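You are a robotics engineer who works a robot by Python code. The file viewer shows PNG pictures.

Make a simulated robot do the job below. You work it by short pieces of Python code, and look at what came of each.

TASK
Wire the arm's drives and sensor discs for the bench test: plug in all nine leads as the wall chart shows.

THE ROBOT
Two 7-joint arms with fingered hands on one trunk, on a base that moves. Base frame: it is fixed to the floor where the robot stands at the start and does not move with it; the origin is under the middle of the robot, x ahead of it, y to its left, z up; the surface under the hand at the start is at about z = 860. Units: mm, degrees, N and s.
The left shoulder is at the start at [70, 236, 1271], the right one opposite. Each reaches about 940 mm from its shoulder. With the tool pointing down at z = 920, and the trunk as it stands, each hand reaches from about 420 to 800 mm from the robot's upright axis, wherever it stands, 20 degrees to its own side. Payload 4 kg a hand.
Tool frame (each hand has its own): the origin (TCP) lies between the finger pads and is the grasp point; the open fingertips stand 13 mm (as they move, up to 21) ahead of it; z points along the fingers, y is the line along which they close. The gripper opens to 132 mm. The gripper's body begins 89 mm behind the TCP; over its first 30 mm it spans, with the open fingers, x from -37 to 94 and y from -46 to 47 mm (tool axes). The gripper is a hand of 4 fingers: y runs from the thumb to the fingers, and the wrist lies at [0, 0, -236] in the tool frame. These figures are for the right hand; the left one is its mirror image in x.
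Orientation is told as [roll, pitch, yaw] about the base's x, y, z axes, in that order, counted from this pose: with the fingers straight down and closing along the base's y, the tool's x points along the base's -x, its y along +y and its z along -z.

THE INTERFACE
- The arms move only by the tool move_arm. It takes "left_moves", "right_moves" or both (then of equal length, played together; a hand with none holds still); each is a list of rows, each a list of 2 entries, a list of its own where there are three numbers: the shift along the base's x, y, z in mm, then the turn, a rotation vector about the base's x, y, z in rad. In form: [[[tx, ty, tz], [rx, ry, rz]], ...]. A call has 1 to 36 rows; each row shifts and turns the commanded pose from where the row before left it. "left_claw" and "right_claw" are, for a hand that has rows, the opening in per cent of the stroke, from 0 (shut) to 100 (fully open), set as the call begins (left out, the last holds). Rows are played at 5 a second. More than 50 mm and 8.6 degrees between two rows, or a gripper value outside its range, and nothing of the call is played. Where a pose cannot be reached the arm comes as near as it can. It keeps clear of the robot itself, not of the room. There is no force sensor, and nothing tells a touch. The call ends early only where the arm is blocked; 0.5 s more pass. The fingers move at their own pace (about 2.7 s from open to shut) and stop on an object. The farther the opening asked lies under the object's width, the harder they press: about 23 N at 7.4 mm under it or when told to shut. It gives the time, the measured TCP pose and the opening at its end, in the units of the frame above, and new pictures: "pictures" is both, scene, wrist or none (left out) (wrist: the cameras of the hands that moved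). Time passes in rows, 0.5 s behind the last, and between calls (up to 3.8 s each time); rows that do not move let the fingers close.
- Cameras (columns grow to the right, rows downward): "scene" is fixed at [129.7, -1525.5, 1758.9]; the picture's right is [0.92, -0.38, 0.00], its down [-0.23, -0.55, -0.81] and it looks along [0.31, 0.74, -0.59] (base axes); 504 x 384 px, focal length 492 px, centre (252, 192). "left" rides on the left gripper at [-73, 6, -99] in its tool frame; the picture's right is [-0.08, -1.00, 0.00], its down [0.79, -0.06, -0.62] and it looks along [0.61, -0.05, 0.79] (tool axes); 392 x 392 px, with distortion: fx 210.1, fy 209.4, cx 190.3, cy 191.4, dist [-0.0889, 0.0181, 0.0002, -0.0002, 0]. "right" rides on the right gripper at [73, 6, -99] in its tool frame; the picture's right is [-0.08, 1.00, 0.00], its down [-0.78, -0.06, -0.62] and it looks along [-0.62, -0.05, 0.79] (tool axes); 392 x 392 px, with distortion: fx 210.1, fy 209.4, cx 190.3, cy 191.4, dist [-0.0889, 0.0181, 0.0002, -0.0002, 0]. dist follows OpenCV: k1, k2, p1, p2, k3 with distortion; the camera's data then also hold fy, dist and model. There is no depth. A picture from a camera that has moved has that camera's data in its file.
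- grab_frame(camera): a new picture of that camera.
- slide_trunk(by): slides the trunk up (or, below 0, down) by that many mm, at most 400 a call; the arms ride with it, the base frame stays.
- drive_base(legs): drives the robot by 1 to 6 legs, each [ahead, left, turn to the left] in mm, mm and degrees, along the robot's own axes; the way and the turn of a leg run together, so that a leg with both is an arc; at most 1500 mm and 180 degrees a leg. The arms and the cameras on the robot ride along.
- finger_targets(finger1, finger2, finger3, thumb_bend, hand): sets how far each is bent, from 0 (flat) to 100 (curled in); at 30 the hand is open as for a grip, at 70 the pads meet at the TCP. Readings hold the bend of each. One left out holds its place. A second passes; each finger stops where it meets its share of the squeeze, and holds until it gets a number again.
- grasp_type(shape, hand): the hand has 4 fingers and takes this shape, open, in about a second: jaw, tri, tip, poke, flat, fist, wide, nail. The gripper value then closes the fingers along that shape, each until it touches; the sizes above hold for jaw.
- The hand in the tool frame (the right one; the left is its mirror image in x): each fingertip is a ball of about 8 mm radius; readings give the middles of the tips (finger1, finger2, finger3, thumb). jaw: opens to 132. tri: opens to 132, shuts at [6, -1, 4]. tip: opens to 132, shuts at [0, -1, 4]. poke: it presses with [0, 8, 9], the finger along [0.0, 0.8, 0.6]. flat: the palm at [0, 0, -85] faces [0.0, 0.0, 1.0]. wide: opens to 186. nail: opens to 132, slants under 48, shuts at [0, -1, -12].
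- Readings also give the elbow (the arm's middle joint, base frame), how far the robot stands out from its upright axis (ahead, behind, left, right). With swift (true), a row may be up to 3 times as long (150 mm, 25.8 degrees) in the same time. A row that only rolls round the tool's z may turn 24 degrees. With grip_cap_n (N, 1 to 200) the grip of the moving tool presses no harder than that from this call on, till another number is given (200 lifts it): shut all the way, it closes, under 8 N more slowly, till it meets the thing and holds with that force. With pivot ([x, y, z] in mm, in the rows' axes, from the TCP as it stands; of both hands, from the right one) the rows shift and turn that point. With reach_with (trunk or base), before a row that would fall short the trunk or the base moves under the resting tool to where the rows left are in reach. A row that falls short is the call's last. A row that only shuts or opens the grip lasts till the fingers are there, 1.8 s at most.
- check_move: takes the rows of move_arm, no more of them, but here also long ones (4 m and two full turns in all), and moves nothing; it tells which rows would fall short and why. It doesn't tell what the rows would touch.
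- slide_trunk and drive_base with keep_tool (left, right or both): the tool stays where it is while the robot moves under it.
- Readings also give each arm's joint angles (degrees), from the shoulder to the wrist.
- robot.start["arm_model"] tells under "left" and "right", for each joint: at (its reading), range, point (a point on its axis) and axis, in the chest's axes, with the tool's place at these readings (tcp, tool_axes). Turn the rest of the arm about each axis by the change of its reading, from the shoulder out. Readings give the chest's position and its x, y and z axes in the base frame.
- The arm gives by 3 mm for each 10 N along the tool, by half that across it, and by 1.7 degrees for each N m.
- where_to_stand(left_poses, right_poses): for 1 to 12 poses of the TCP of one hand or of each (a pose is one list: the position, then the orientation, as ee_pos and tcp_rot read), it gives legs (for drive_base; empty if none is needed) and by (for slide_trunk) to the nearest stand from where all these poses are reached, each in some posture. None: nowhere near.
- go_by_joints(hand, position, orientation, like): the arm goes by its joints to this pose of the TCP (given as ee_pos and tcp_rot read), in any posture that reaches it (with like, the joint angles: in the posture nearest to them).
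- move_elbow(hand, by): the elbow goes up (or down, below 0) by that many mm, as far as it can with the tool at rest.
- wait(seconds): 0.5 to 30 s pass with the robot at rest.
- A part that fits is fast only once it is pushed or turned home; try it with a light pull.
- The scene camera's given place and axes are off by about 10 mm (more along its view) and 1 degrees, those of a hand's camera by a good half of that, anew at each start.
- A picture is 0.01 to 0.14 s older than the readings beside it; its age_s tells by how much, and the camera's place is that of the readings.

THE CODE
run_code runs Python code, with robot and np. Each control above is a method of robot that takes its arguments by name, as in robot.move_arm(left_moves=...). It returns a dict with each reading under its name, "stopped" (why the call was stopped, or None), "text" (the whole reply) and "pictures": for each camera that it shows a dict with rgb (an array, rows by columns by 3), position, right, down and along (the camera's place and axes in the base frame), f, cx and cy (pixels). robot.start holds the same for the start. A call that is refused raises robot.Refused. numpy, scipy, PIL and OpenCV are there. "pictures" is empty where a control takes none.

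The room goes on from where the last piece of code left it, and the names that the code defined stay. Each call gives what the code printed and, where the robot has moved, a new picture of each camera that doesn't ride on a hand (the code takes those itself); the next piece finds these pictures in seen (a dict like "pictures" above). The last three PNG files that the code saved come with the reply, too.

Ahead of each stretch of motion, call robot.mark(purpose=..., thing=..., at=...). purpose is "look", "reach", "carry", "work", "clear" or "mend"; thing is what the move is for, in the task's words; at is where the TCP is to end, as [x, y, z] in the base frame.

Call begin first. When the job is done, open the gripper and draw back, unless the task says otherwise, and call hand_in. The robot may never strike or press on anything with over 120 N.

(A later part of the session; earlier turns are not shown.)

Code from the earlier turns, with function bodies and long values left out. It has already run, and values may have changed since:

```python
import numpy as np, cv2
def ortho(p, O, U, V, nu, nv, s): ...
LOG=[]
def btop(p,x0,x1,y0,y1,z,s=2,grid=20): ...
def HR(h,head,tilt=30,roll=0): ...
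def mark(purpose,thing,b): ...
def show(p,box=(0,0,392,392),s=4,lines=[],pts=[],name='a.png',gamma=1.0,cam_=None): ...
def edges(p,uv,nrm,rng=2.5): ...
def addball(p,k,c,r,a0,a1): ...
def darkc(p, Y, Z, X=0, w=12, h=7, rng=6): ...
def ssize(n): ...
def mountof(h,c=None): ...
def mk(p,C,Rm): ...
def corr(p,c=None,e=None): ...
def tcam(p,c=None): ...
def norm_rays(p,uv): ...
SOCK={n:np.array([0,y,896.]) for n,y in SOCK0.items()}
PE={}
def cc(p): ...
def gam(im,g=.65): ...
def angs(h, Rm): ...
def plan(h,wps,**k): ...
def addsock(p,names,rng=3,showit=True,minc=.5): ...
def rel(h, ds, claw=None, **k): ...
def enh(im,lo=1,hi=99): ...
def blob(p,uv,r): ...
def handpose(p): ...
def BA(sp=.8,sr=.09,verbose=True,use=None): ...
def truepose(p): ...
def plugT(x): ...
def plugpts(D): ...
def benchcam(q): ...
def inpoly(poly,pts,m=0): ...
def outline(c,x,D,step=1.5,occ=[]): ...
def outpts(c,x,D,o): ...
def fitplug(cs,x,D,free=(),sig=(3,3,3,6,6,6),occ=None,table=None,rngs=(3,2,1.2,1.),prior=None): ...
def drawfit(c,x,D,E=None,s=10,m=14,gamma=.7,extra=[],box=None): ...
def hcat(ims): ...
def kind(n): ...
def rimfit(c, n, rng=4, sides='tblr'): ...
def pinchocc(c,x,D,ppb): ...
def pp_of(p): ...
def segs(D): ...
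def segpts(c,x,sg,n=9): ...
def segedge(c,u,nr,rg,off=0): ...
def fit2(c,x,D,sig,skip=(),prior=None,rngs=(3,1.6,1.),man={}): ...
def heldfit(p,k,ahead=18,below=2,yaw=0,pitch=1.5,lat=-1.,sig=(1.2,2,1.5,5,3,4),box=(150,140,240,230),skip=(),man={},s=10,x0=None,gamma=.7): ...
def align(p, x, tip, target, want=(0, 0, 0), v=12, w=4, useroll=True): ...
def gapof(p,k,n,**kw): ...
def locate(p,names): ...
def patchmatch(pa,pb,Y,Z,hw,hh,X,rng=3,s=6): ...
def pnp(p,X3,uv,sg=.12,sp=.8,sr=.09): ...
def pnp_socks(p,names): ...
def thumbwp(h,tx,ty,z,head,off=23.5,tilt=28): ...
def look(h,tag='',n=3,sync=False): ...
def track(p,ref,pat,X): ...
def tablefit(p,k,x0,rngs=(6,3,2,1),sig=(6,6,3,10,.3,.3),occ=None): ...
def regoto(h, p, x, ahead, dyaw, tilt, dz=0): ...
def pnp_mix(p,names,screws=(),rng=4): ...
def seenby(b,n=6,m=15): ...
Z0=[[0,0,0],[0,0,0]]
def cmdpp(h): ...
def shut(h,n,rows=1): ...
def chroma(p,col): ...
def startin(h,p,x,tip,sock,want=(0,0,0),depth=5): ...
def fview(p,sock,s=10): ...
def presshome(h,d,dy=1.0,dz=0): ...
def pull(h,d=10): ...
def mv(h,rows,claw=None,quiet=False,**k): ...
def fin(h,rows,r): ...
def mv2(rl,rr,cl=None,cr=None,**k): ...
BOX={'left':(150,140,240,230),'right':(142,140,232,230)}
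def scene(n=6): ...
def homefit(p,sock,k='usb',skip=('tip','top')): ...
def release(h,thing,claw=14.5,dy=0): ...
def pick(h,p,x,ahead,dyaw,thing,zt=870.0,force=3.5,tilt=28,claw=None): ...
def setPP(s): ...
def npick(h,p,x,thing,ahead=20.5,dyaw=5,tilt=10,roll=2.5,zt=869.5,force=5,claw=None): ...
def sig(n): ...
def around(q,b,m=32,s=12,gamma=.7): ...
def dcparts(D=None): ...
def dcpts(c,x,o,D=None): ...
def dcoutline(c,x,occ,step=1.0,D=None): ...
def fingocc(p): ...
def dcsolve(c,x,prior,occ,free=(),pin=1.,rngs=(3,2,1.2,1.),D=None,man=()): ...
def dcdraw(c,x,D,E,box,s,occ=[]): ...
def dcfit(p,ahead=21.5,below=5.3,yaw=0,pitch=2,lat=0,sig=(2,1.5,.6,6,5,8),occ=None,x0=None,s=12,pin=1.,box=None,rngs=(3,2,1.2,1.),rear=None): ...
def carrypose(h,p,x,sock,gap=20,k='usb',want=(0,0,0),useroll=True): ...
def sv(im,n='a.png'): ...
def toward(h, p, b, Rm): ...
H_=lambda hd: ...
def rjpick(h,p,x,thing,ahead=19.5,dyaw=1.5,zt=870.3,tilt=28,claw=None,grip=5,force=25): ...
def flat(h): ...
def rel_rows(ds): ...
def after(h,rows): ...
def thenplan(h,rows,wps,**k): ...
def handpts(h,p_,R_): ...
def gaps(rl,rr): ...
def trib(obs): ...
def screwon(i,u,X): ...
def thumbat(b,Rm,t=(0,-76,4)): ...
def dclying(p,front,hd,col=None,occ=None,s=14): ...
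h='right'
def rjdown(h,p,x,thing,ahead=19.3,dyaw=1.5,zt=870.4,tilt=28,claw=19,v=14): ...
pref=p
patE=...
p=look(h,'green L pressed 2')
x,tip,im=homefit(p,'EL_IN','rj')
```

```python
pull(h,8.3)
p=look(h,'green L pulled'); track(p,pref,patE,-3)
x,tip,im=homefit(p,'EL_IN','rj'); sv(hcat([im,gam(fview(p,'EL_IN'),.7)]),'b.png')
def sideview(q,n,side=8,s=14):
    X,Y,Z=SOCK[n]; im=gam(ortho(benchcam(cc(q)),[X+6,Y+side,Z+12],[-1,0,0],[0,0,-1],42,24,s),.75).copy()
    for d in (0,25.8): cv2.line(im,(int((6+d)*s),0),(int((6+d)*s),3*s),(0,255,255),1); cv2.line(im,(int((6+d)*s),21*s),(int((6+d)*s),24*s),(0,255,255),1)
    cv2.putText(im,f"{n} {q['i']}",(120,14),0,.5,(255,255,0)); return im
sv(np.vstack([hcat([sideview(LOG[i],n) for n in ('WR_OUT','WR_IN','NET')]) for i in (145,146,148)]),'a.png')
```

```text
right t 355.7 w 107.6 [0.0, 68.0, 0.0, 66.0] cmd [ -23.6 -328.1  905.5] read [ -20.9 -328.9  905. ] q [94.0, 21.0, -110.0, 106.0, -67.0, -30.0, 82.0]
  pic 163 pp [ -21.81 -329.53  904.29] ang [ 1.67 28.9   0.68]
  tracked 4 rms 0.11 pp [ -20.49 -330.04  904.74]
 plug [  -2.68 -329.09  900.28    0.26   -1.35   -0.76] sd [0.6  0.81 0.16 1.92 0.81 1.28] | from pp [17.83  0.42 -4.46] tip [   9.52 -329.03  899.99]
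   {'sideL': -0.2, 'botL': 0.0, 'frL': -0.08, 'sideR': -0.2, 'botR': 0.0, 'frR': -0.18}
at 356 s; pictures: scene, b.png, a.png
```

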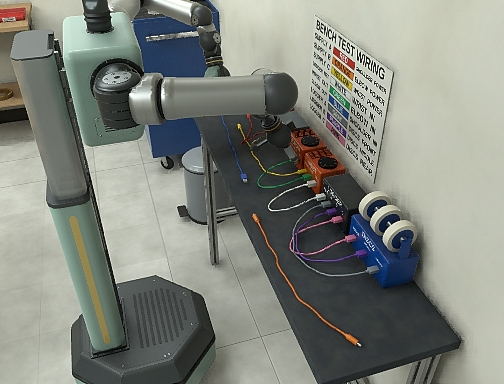

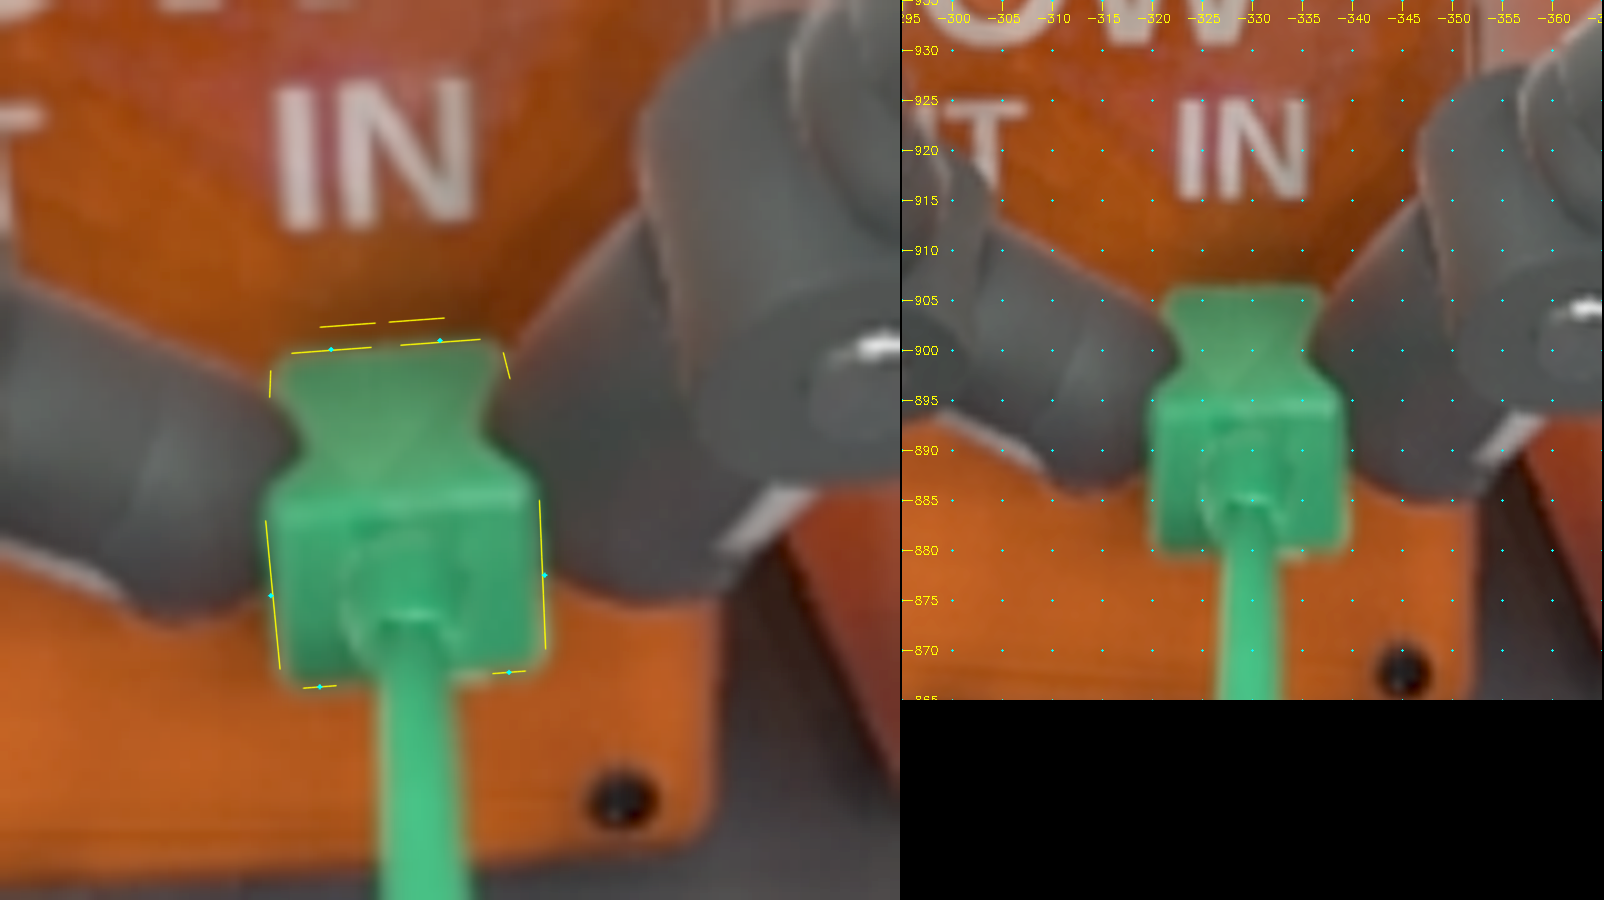

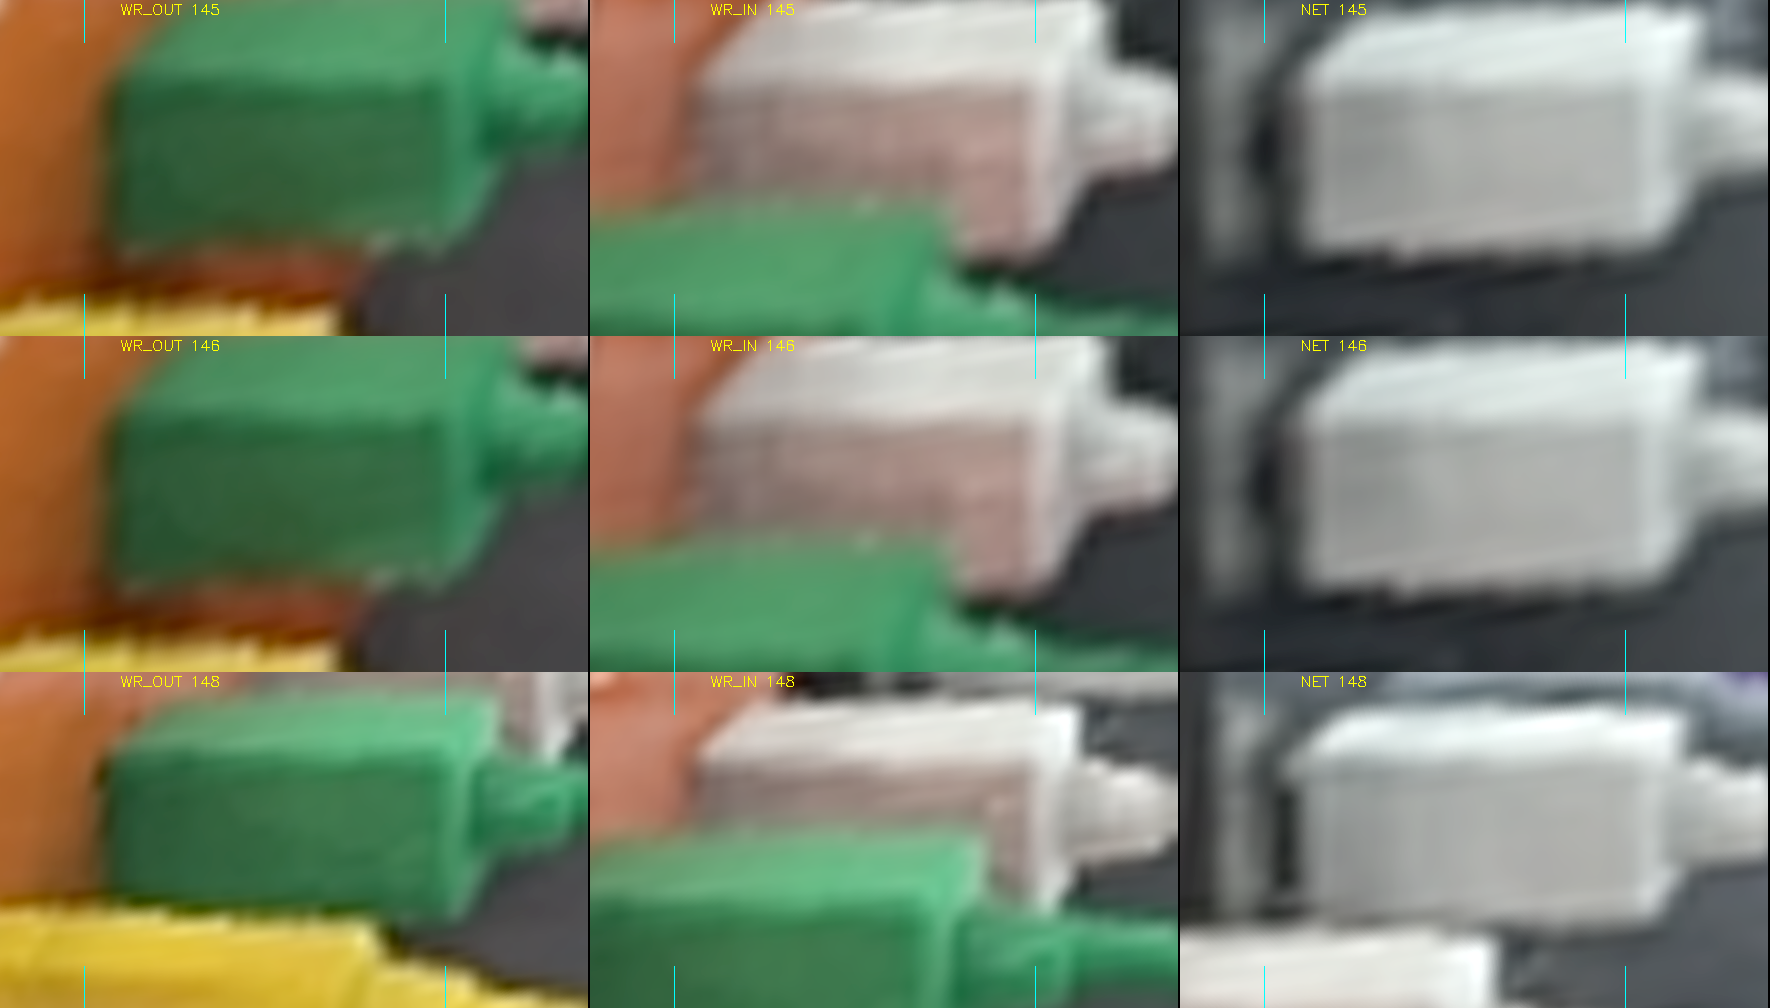

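```python
r1=hcat([sideview(LOG[i],'WR_P',6) for i in (146,148,124)])
r2=hcat([sideview(LOG[155],'SUP_A',6),sideview(LOG[156],'SUP_A',-6),sideview(LOG[162],'WR_P',6)])
r3=hcat([sideview(LOG[122],n,8) for n in ('A','B','C')])
r4=hcat([sideview(LOG[123],n,8) for n in ('REAR','MID','FRONT')])
sv(np.vstack([r1,r2,r3,r4]),'a.png')
for i in (122,123,124,146,148,155,156): print(i,benchcam(cc(LOG[i]))['position'].round(0))
```

```text
122 [-142. -392.  998.]
123 [-121. -448.  954.]
124 [-163. -104.  956.]
146 [ -99. -217. 1004.]
148 [ -75. -217.  966.]
155 [-202.   46. 1025.]
156 [-164. -395. 1032.]
at 356 s; pictures: a.png
```

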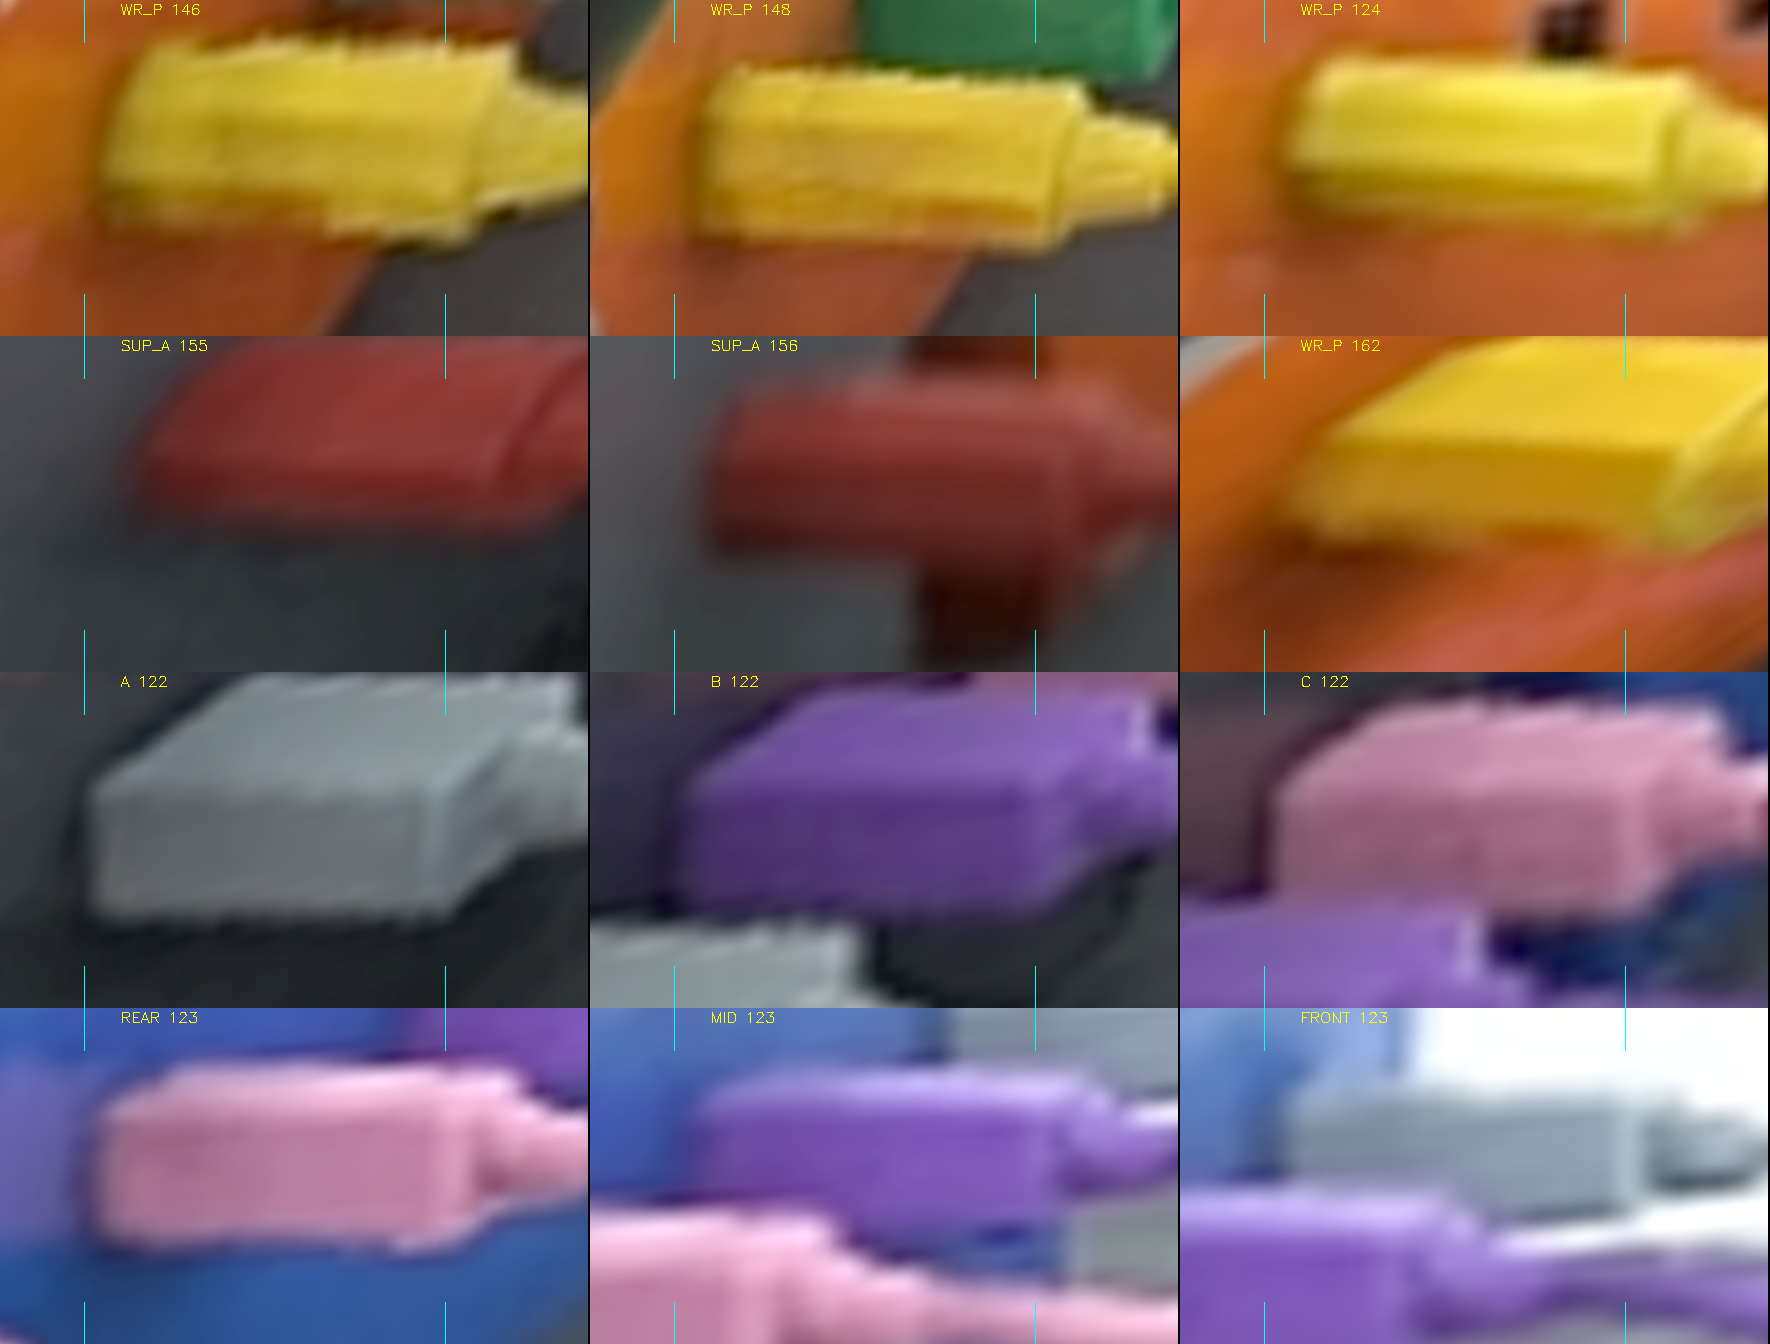

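```python
pnp_mix(LOG[122],['NET','WR_IN'],screws=('lL','wR'))
r3=hcat([sideview(LOG[122],n,8) for n in ('A','B','C')]); r4=hcat([sideview(LOG[122],n,8) for n in ('REAR','MID','FRONT')])
r5=hcat([sideview(LOG[146],n,8) for n in ('A','B','C')]); r6=hcat([sideview(LOG[146],n,8) for n in ('REAR','MID','FRONT')])
sv(np.vstack([r3,r4,r5,r6]),'a.png')
```

```text
pnp {'NET': [-0.29, -0.04], 'lL': [0.35, -0.24], 'wR': [0.02, 0.37]} sd [0.47 0.45 0.42] pp [-100.32 -467.45  915.51]
at 356 s; pictures: a.png
```

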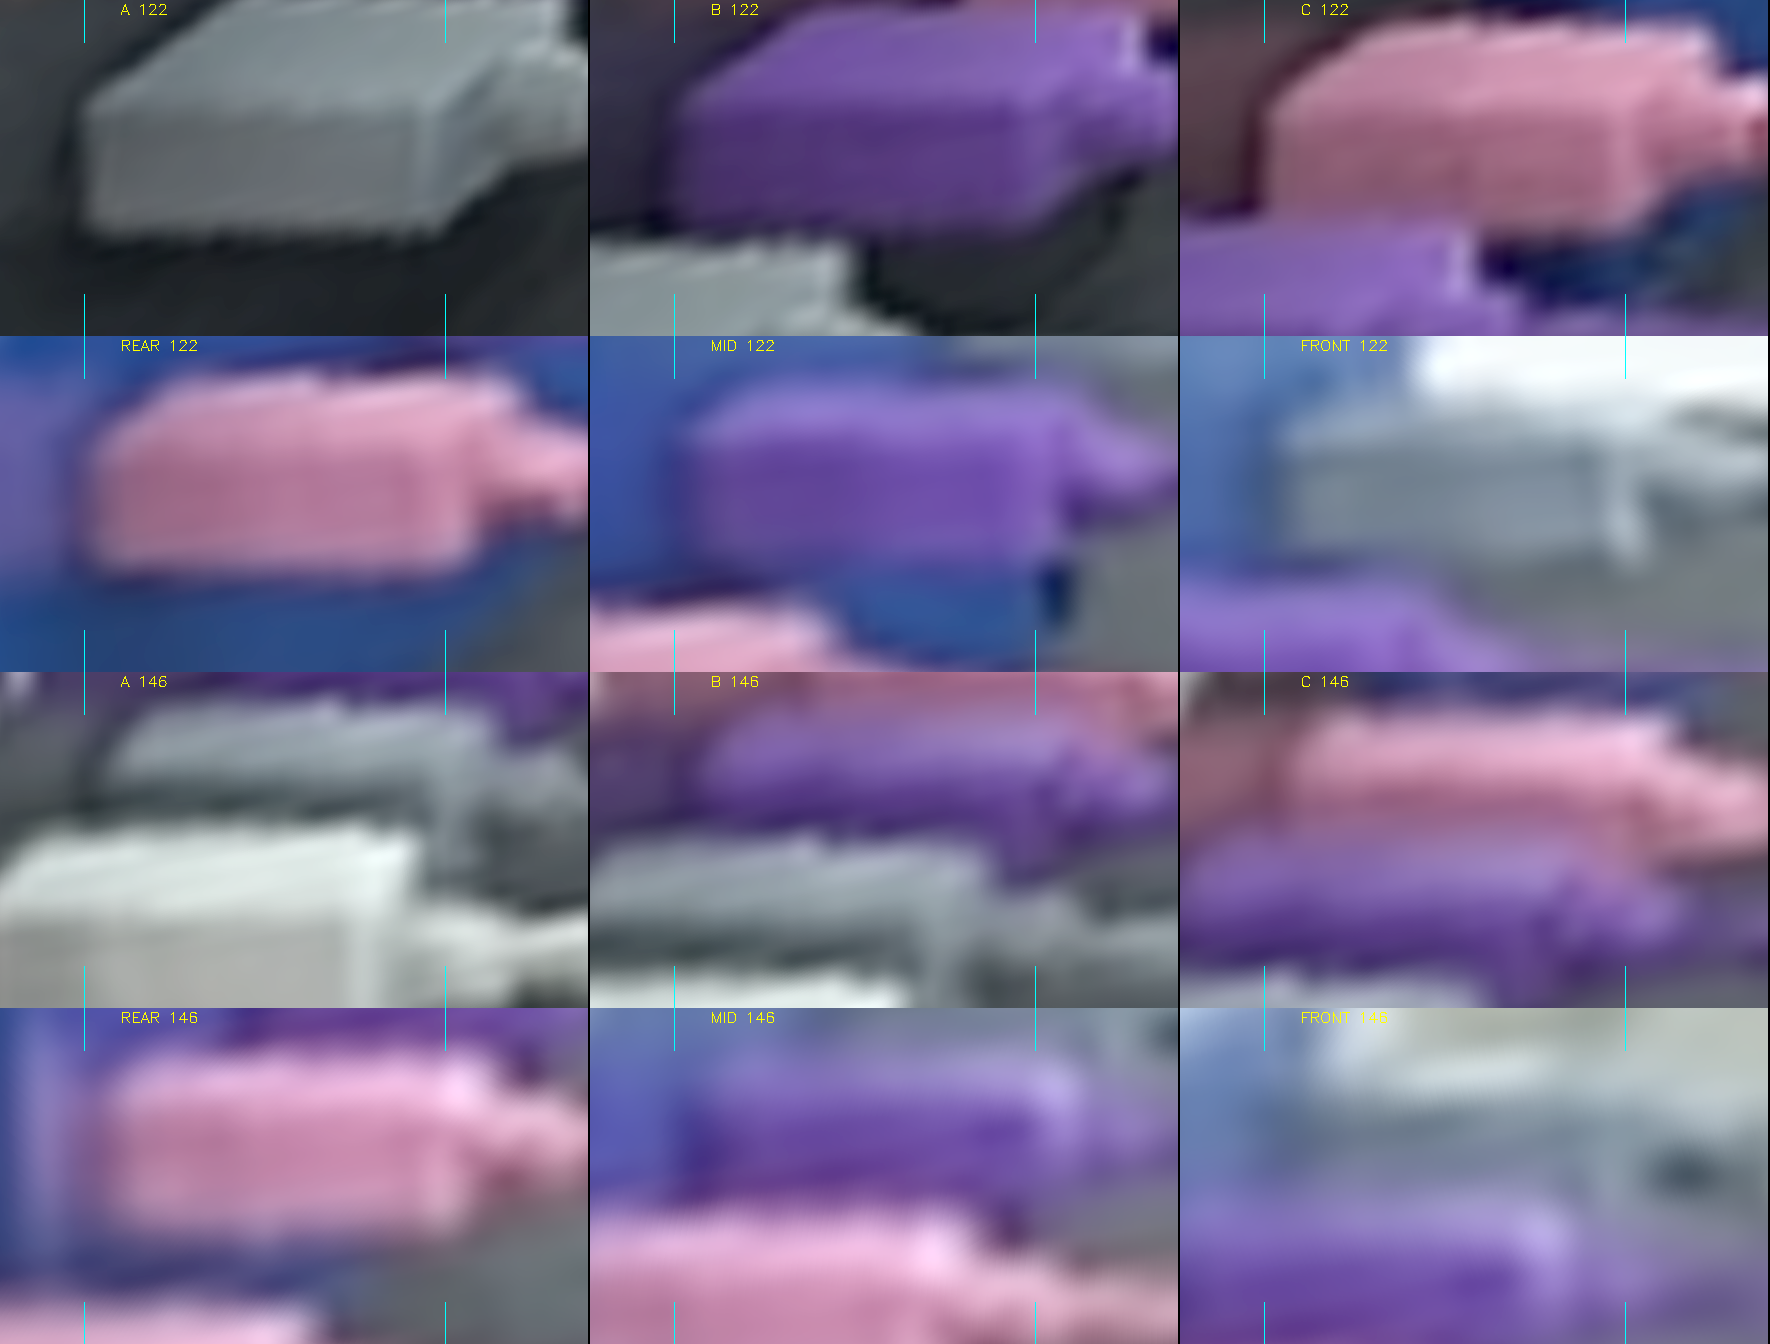

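```python
gN=np.array([-36,-534.8,930.])
rr=thenplan('right',rel_rows([(2,0,1),(-1,0,5),(-5,0,9),(-8,0,12)]),[([-52,-380,948],HR('right',2,28)),([-50,-500,945],HR('right',2,28)),(gN,HR('right',1.5,28))],v=30,blend=18)
rl=plan('left',[([-186,-200,945],HR('left',-92,28)),([-189,-297,900],HR('left',-96,28))],v=22,blend=25)
print(len(rl),len(rr)); gaps(rl,rr)
mark('mend','white lead in LOGGER NET',SOCK['NET']+[-20,0,5])
mv2(rl,rr,19,19)
pl=look('left','blue R pre'); p=look('right','NET again')
patN2=[(-534.4,920.5,16,7),(-570,920.5,7,7),(-556,938,13,9),(-642,920.5,7,7),(-516,867.9,5,5),(-464,920.5,9,7)]
track(p,LOG[127],patN2[:4],-2.3); print(PE[p['i']].round(2))
a=show(p,(0,0,392,392),2,name=None,gamma=.8); b=show(pl,(0,0,392,392),2,name=None,gamma=.8); sv(hcat([a,b]),'a.png')
sv(hcat([gam(fview(p,'NET'),.7),gam(btop(cc(pl),-225,-160,-370,-290,872.9,s=11,grid=5),.8)]),'b.png')
```

```text
13 13
gaps [186, 178, 160, 138, 110, 98, 94, 96, 101, 108, 115, 122, 127, 130]
left t 359.5 w 25.0 [2.0, 62.0, 1.0, 62.0] cmd [-189. -297.  900.] read [-189.6 -299.8  898.9] q [92.0, 30.0, -110.0, 118.0, -45.0, -2.0, -13.0]
right t 359.5 w 25.1 [1.0, 63.0, 0.0, 62.0] cmd [ -36.  -534.8  930. ] read [ -34.9 -536.1  930.6] q [99.0, 57.0, -112.0, 119.0, -59.0, -27.0, 55.0]
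  pic 164 pp [-189.55 -298.89  899.26] ang [-96.13  27.7   -0.23]
  pic 165 pp [ -35.72 -536.05  929.44] ang [ 1.84 28.28  0.12]
  tracked 3 rms 0.03 pp [ -35.54 -537.27  930.45]
[ 0.08 -1.23  1.02  0.03 -0.01 -0.01]
at 360 s; pictures: scene, a.png, b.png
```

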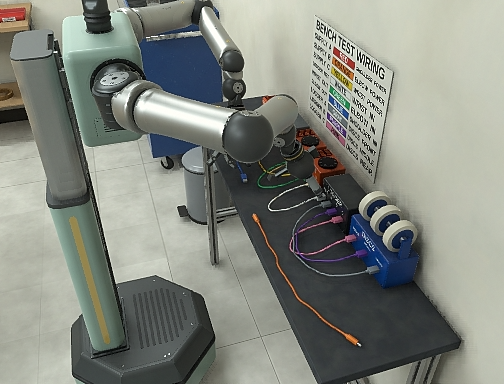

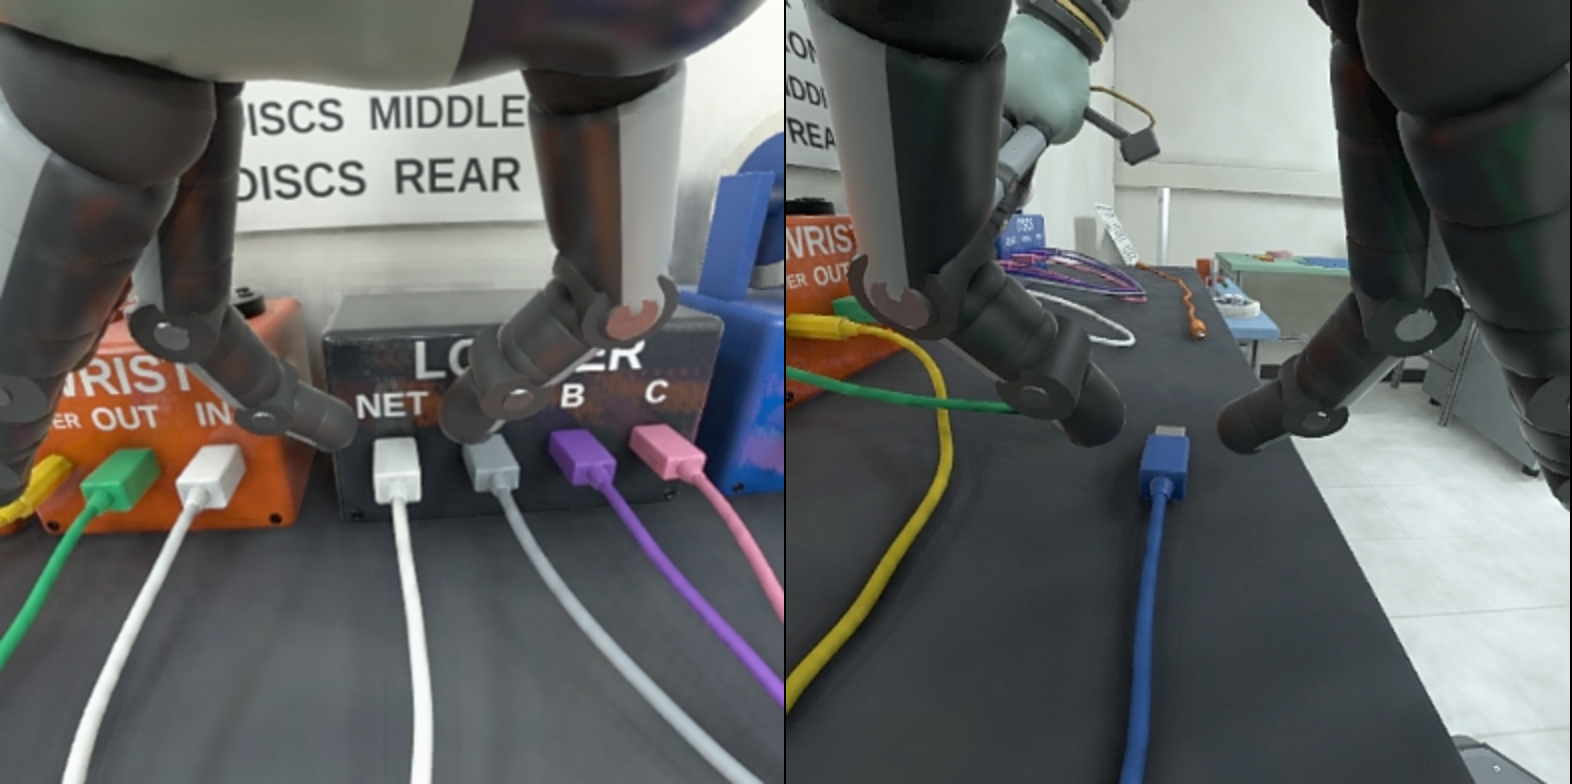

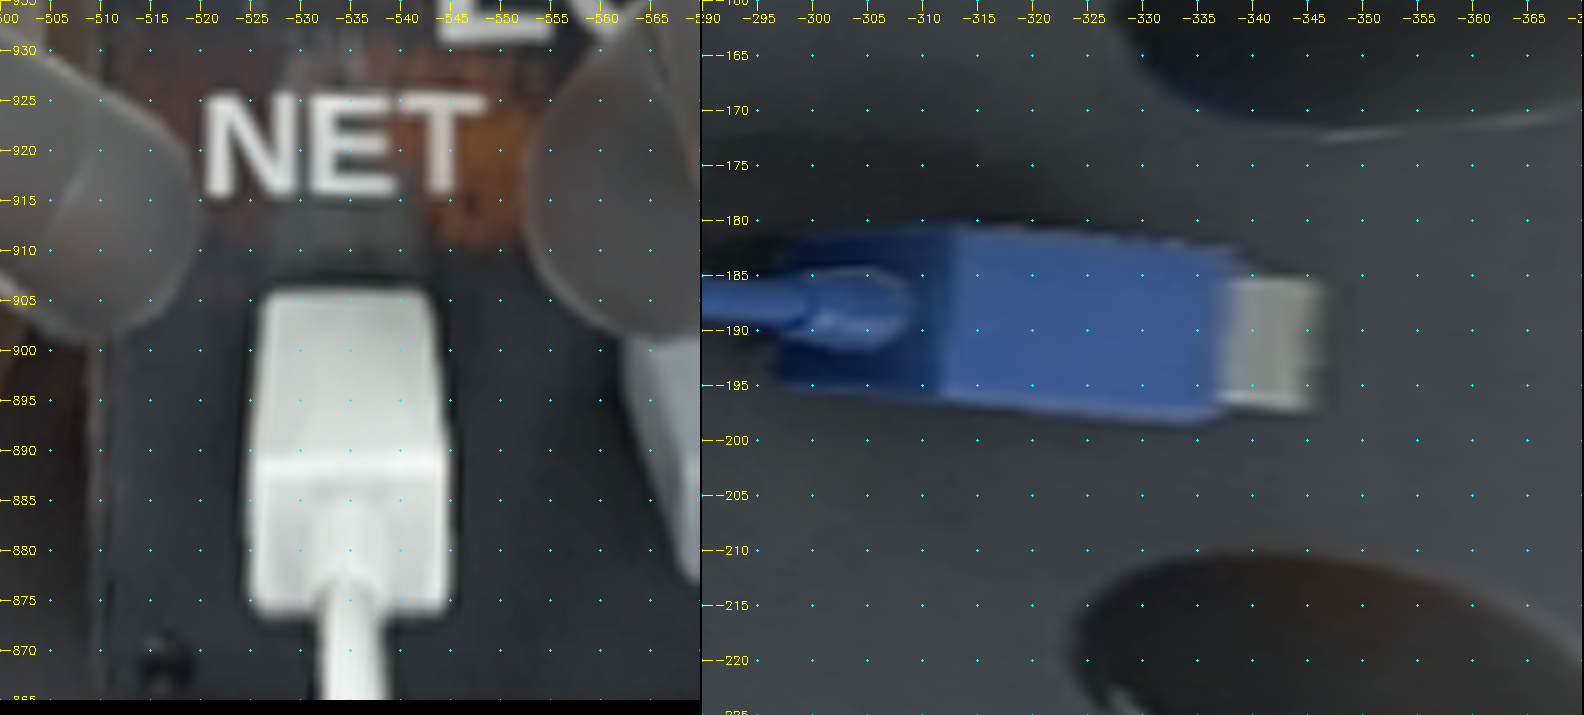

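```python
gr,Rr=toward('right',p,[-22.4,-534.9,904.7],HR('right',1.3,28))
rr=plan('right',[(gr+[-2,0,12],Rr),(gr,Rr)],v=10,blend=6)
rl,gl=rjdown('left',pl,[-190.7,-337.7,866.65,-95.4,0,0],'blue lead',v=12)
mark('mend','white lead in LOGGER NET',gr)
mv2(rl,rr,19,19)
pl=look('left','blue R down'); p=look('right','NET down'); track(p,LOG[165],patN2,-2.3)
x,tip,i1=heldfit(pl,'rj',ahead=19.5,below=4.4,yaw=1.5,pitch=0,lat=-.5,s=10,sig=(2,2,.6,5,1,1))
x,tip,i2=homefit(p,'NET','rj'); sv(hcat([i1,i2]),'b.png')
```

```text
regrip shift [  1.9 -19.7   0. ]
left t 361.0 w 25.0 [2.0, 62.0, 1.0, 62.0] cmd [-187.1 -316.7  871.1] read [-187.1 -317.7  870.9] q [88.0, 27.0, -111.0, 114.0, -42.0, -4.0, -15.0]
right t 361.0 w 24.6 [1.0, 63.0, 0.0, 63.0] cmd [ -22.9 -532.4  904.2] read [ -23.  -532.8  905.8] q [95.0, 54.0, -112.0, 114.0, -56.0, -28.0, 54.0]
  pic 166 pp [-187.14 -317.43  871.03] ang [-96.65  28.26   0.3 ]
  pic 167 pp [ -23.56 -533.57  904.65] ang [ 1.   27.63 -0.2 ]
  tracked 4 rms 0.05 pp [ -22.47 -534.21  905.03]
 plug [-189.8  -336.9   866.26  -94.79    0.36   -0.25] sd [0.12 0.63 0.29 0.39 0.36 0.74] | from pp [19.65 -0.39 -4.77] tip [-190.82 -349.06  866.34]
   {'sideL': -0.12, 'botL': 0.05, 'topL': 0.09, 'tipL': -0.01, 'frL': 0.26, 'sideR': -0.12, 'botR': 0.06, 'topR': 0.07, 'tipR': -0.11, 'frR': 0.65}
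 plug [  -2.95 -534.79  900.29    0.21    0.83   -0.75] sd [0.61 0.82 0.16 1.92 0.9  1.35] | from pp [19.5  -0.91 -4.74] tip [   9.25 -534.74  900.47]
   {'sideL': -0.24, 'botL': -0.0, 'frL': -0.1, 'sideR': -0.26, 'botR': -0.01, 'frR': -0.28}
at 361 s; pictures: scene, b.png
```

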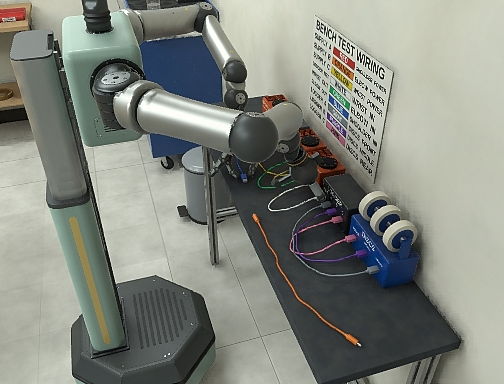

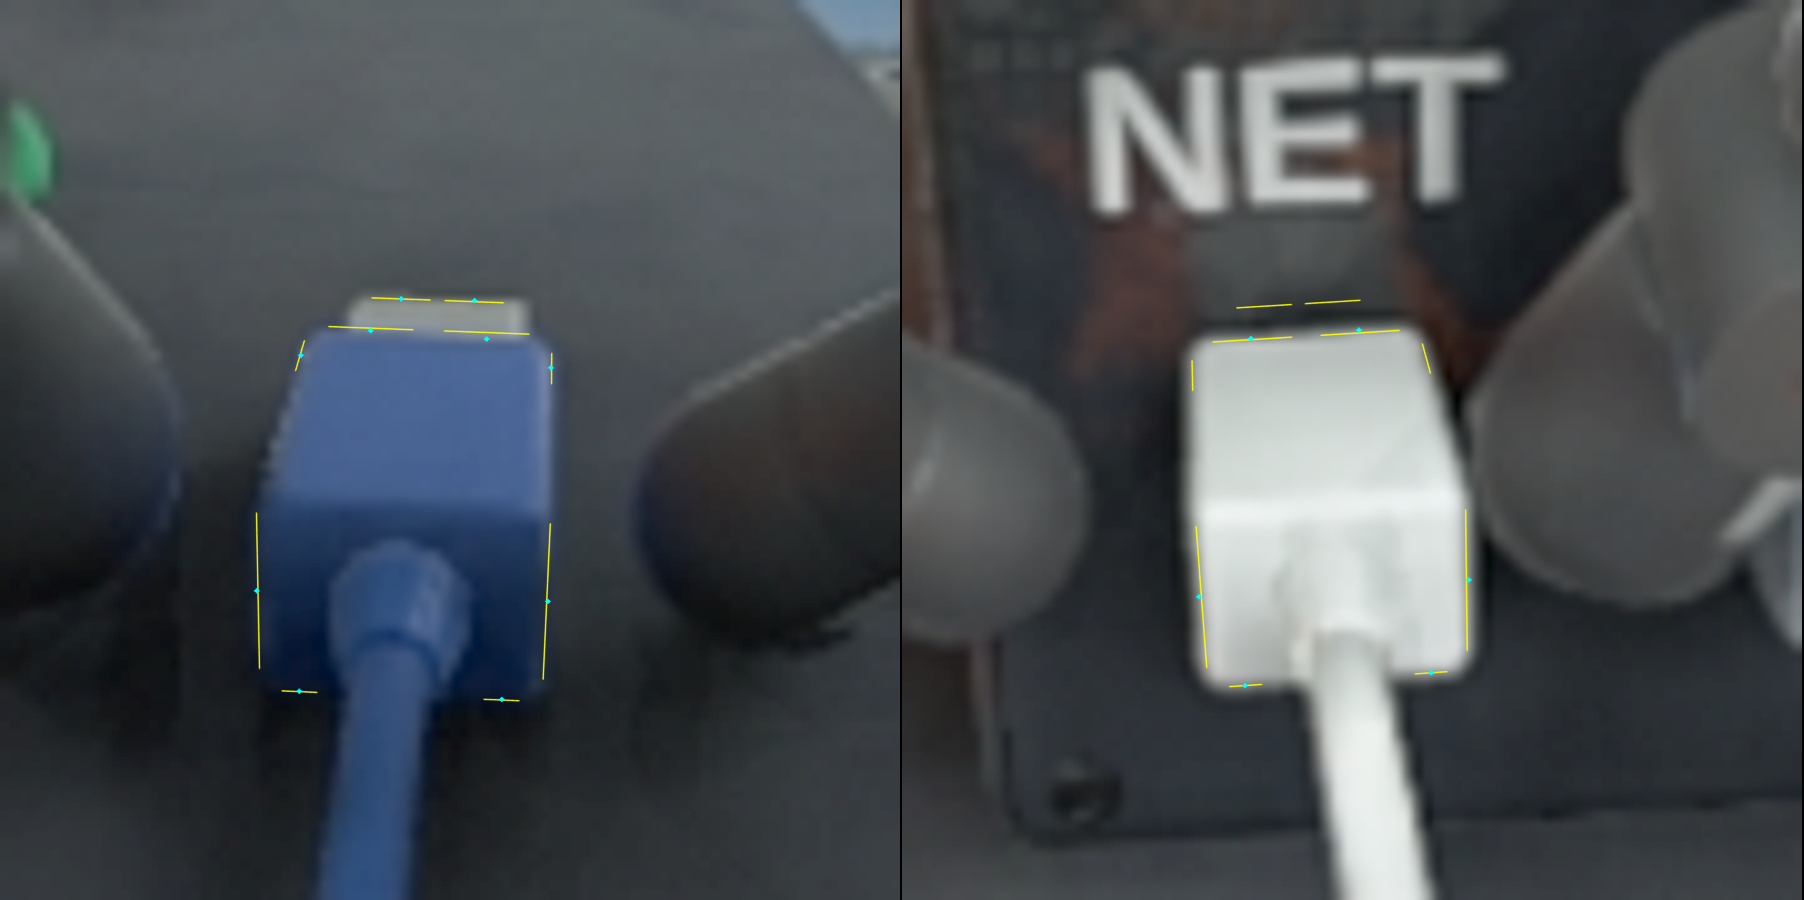

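```python
mv2([Z0],rel_rows([(0,-1.2,0)]),0,0,grip_cap_n=28)
flat('right'); h='right'
mark('work','white lead into LOGGER NET',SOCK['NET']+[-19,0,5])
rel(h,[(2,0,0),(1.6,0,.5),(1.4,.4,-.9),(1.2,-.7,.4),(1,.3,0),(0,0,0)])
p=look(h,'NET pressed again'); track(p,LOG[165],patN2,-2.3)
x,tip,im=homefit(p,'NET','rj'); sv(hcat([im,gam(fview(p,'NET'),.7)]),'b.png')
```

```text
left t 362.4 w 11.3 [15.0, 68.0, 11.0, 66.0] cmd [-187.1 -316.7  871.1] read [-188.  -318.7  871.1] q [88.0, 27.0, -111.0, 113.0, -43.0, -4.0, -15.0]
right t 362.4 w 9.1 [9.0, 67.0, 7.0, 67.0] cmd [ -22.9 -533.6  904.2] read [ -22.6 -533.6  903.8] q [95.0, 54.0, -112.0, 114.0, -56.0, -28.0, 53.0]
[3.0, 67.0, 1.0, 67.0]
right t 365.5 w 103.3 [1.0, 67.0, 3.0, 67.0] cmd [ -15.7 -533.6  904.2] read [ -21.2 -533.6  903.1] q [96.0, 53.0, -113.0, 113.0, -56.0, -27.0, 53.0]
  pic 168 pp [ -21.18 -534.39  902.87] ang [ 1.54 27.41 -0.22]
  tracked 2 rms 0.01 pp [ -20.63 -535.66  904.29]
 plug [  -1.4  -533.33  900.29   -0.9     0.56   -1.36] sd [0.57 0.89 0.16 2.09 0.84 1.43] | from pp [19.29  1.8  -4.  ] tip [  10.8  -533.53  900.41]
   {'sideL': -0.17, 'botL': -0.02, 'frL': -0.16, 'sideR': -0.15, 'botR': 0.01, 'frR': -0.18}
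at 366 s; pictures: scene, b.png
```

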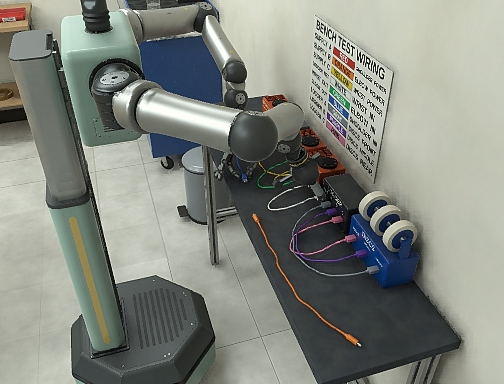

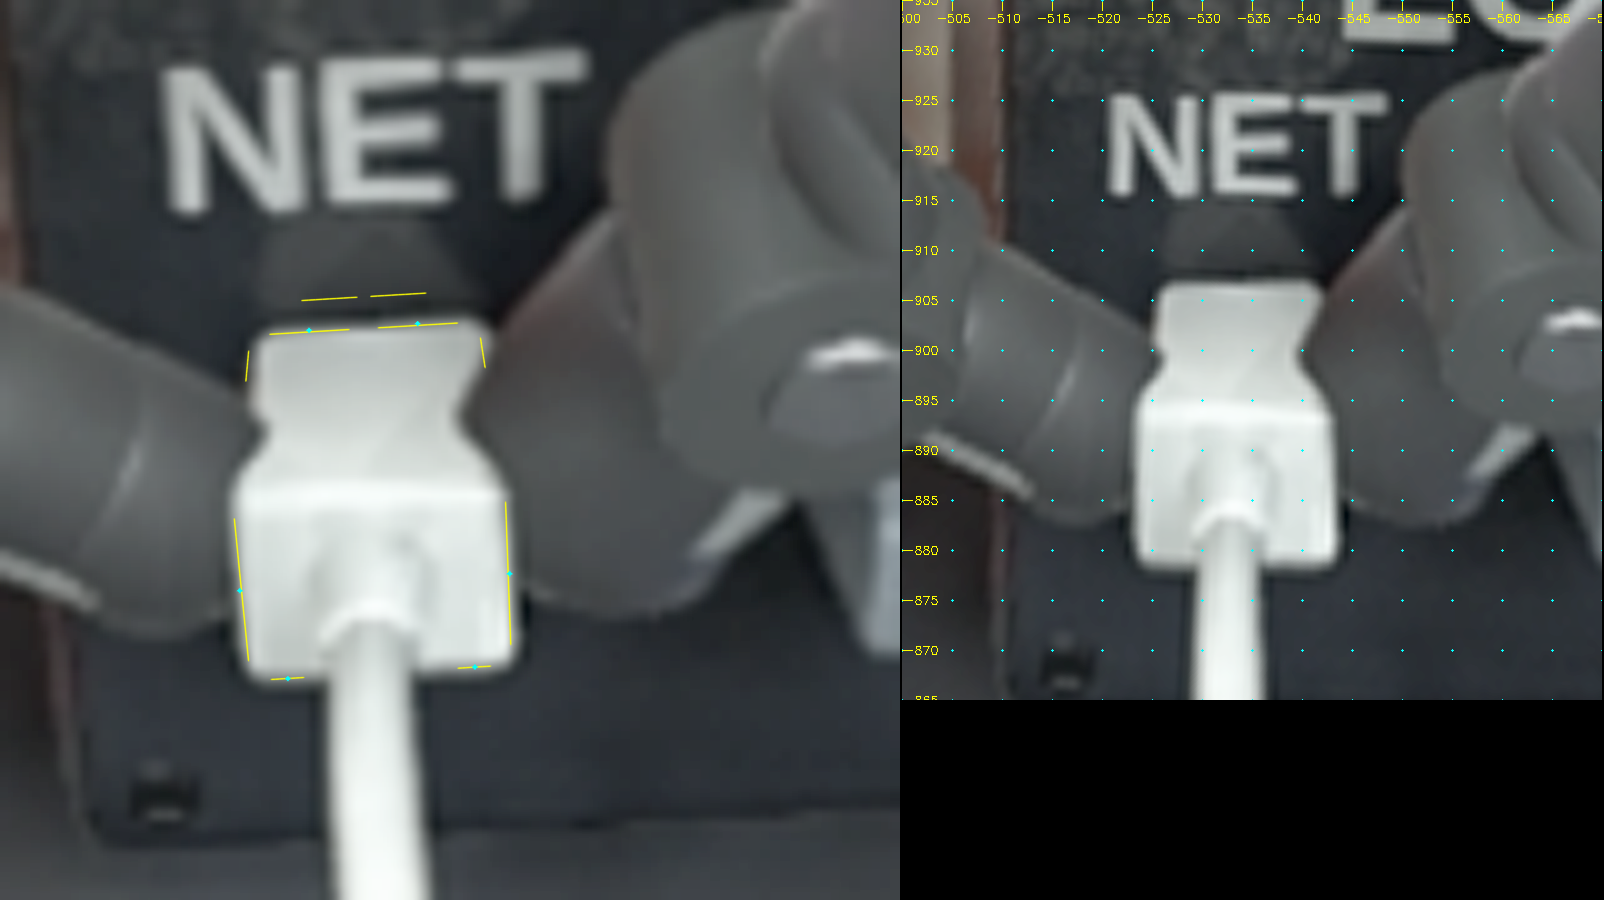

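```python
rel(h,[(-3,-.3,0),(-3,-.3,0),(-2.7,0,0),(0,0,0)])
p=look(h,'NET pulled'); track(p,LOG[165],patN2,-2.3)
x,tip,im=homefit(p,'NET','rj')
flat('left'); pl=look('left','blue R pinched')
xl,tipl,i1=heldfit(pl,'rj',ahead=19.5,below=4.6,yaw=1.5,pitch=0,lat=-.4,s=10,sig=(1.2,1.5,.8,5,2,1.5))
sv(hcat([gam(fview(p,'NET'),.7),i1]),'b.png')
```

```text
right t 366.6 w 103.6 [0.0, 66.0, 6.0, 68.0] cmd [ -24.4 -534.2  904.2] read [ -22.5 -534.6  904. ] q [96.0, 54.0, -113.0, 115.0, -55.0, -28.0, 53.0]
  pic 169 pp [ -22.96 -534.7   902.52] ang [ 1.27 27.89 -0.08]
  tracked 2 rms 0.02 pp [ -21.67 -535.8   903.85]
 plug [  -1.78 -533.88  900.24   -0.47    1.29   -1.1 ] sd [0.59 0.83 0.15 1.95 0.85 1.34] | from pp [19.93  1.47 -3.62] tip [  10.41 -533.98  900.51]
   {'sideL': -0.27, 'botL': -0.01, 'frL': -0.08, 'sideR': -0.14, 'botR': 0.01, 'frR': -0.09}
[14.0, 67.0, 1.0, 66.0]
  pic 170 pp [-187.01 -318.5   870.72] ang [-96.73  28.21   0.18]
 plug [-189.17 -338.67  866.15  -94.84    1.33    1.91] sd [0.15 0.63 0.28 0.44 0.38 0.99] | from pp [20.28  0.22 -4.57] tip [-190.2  -350.82  866.43]
   {'sideL': -0.07, 'botL': 0.21, 'topL': 0.12, 'tipL': 0.0, 'frL': 0.07, 'sideR': -0.1, 'botR': -0.11, 'topR': 0.13, 'tipR': -0.09, 'frR': 0.29}
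at 368 s; pictures: scene, b.png
```

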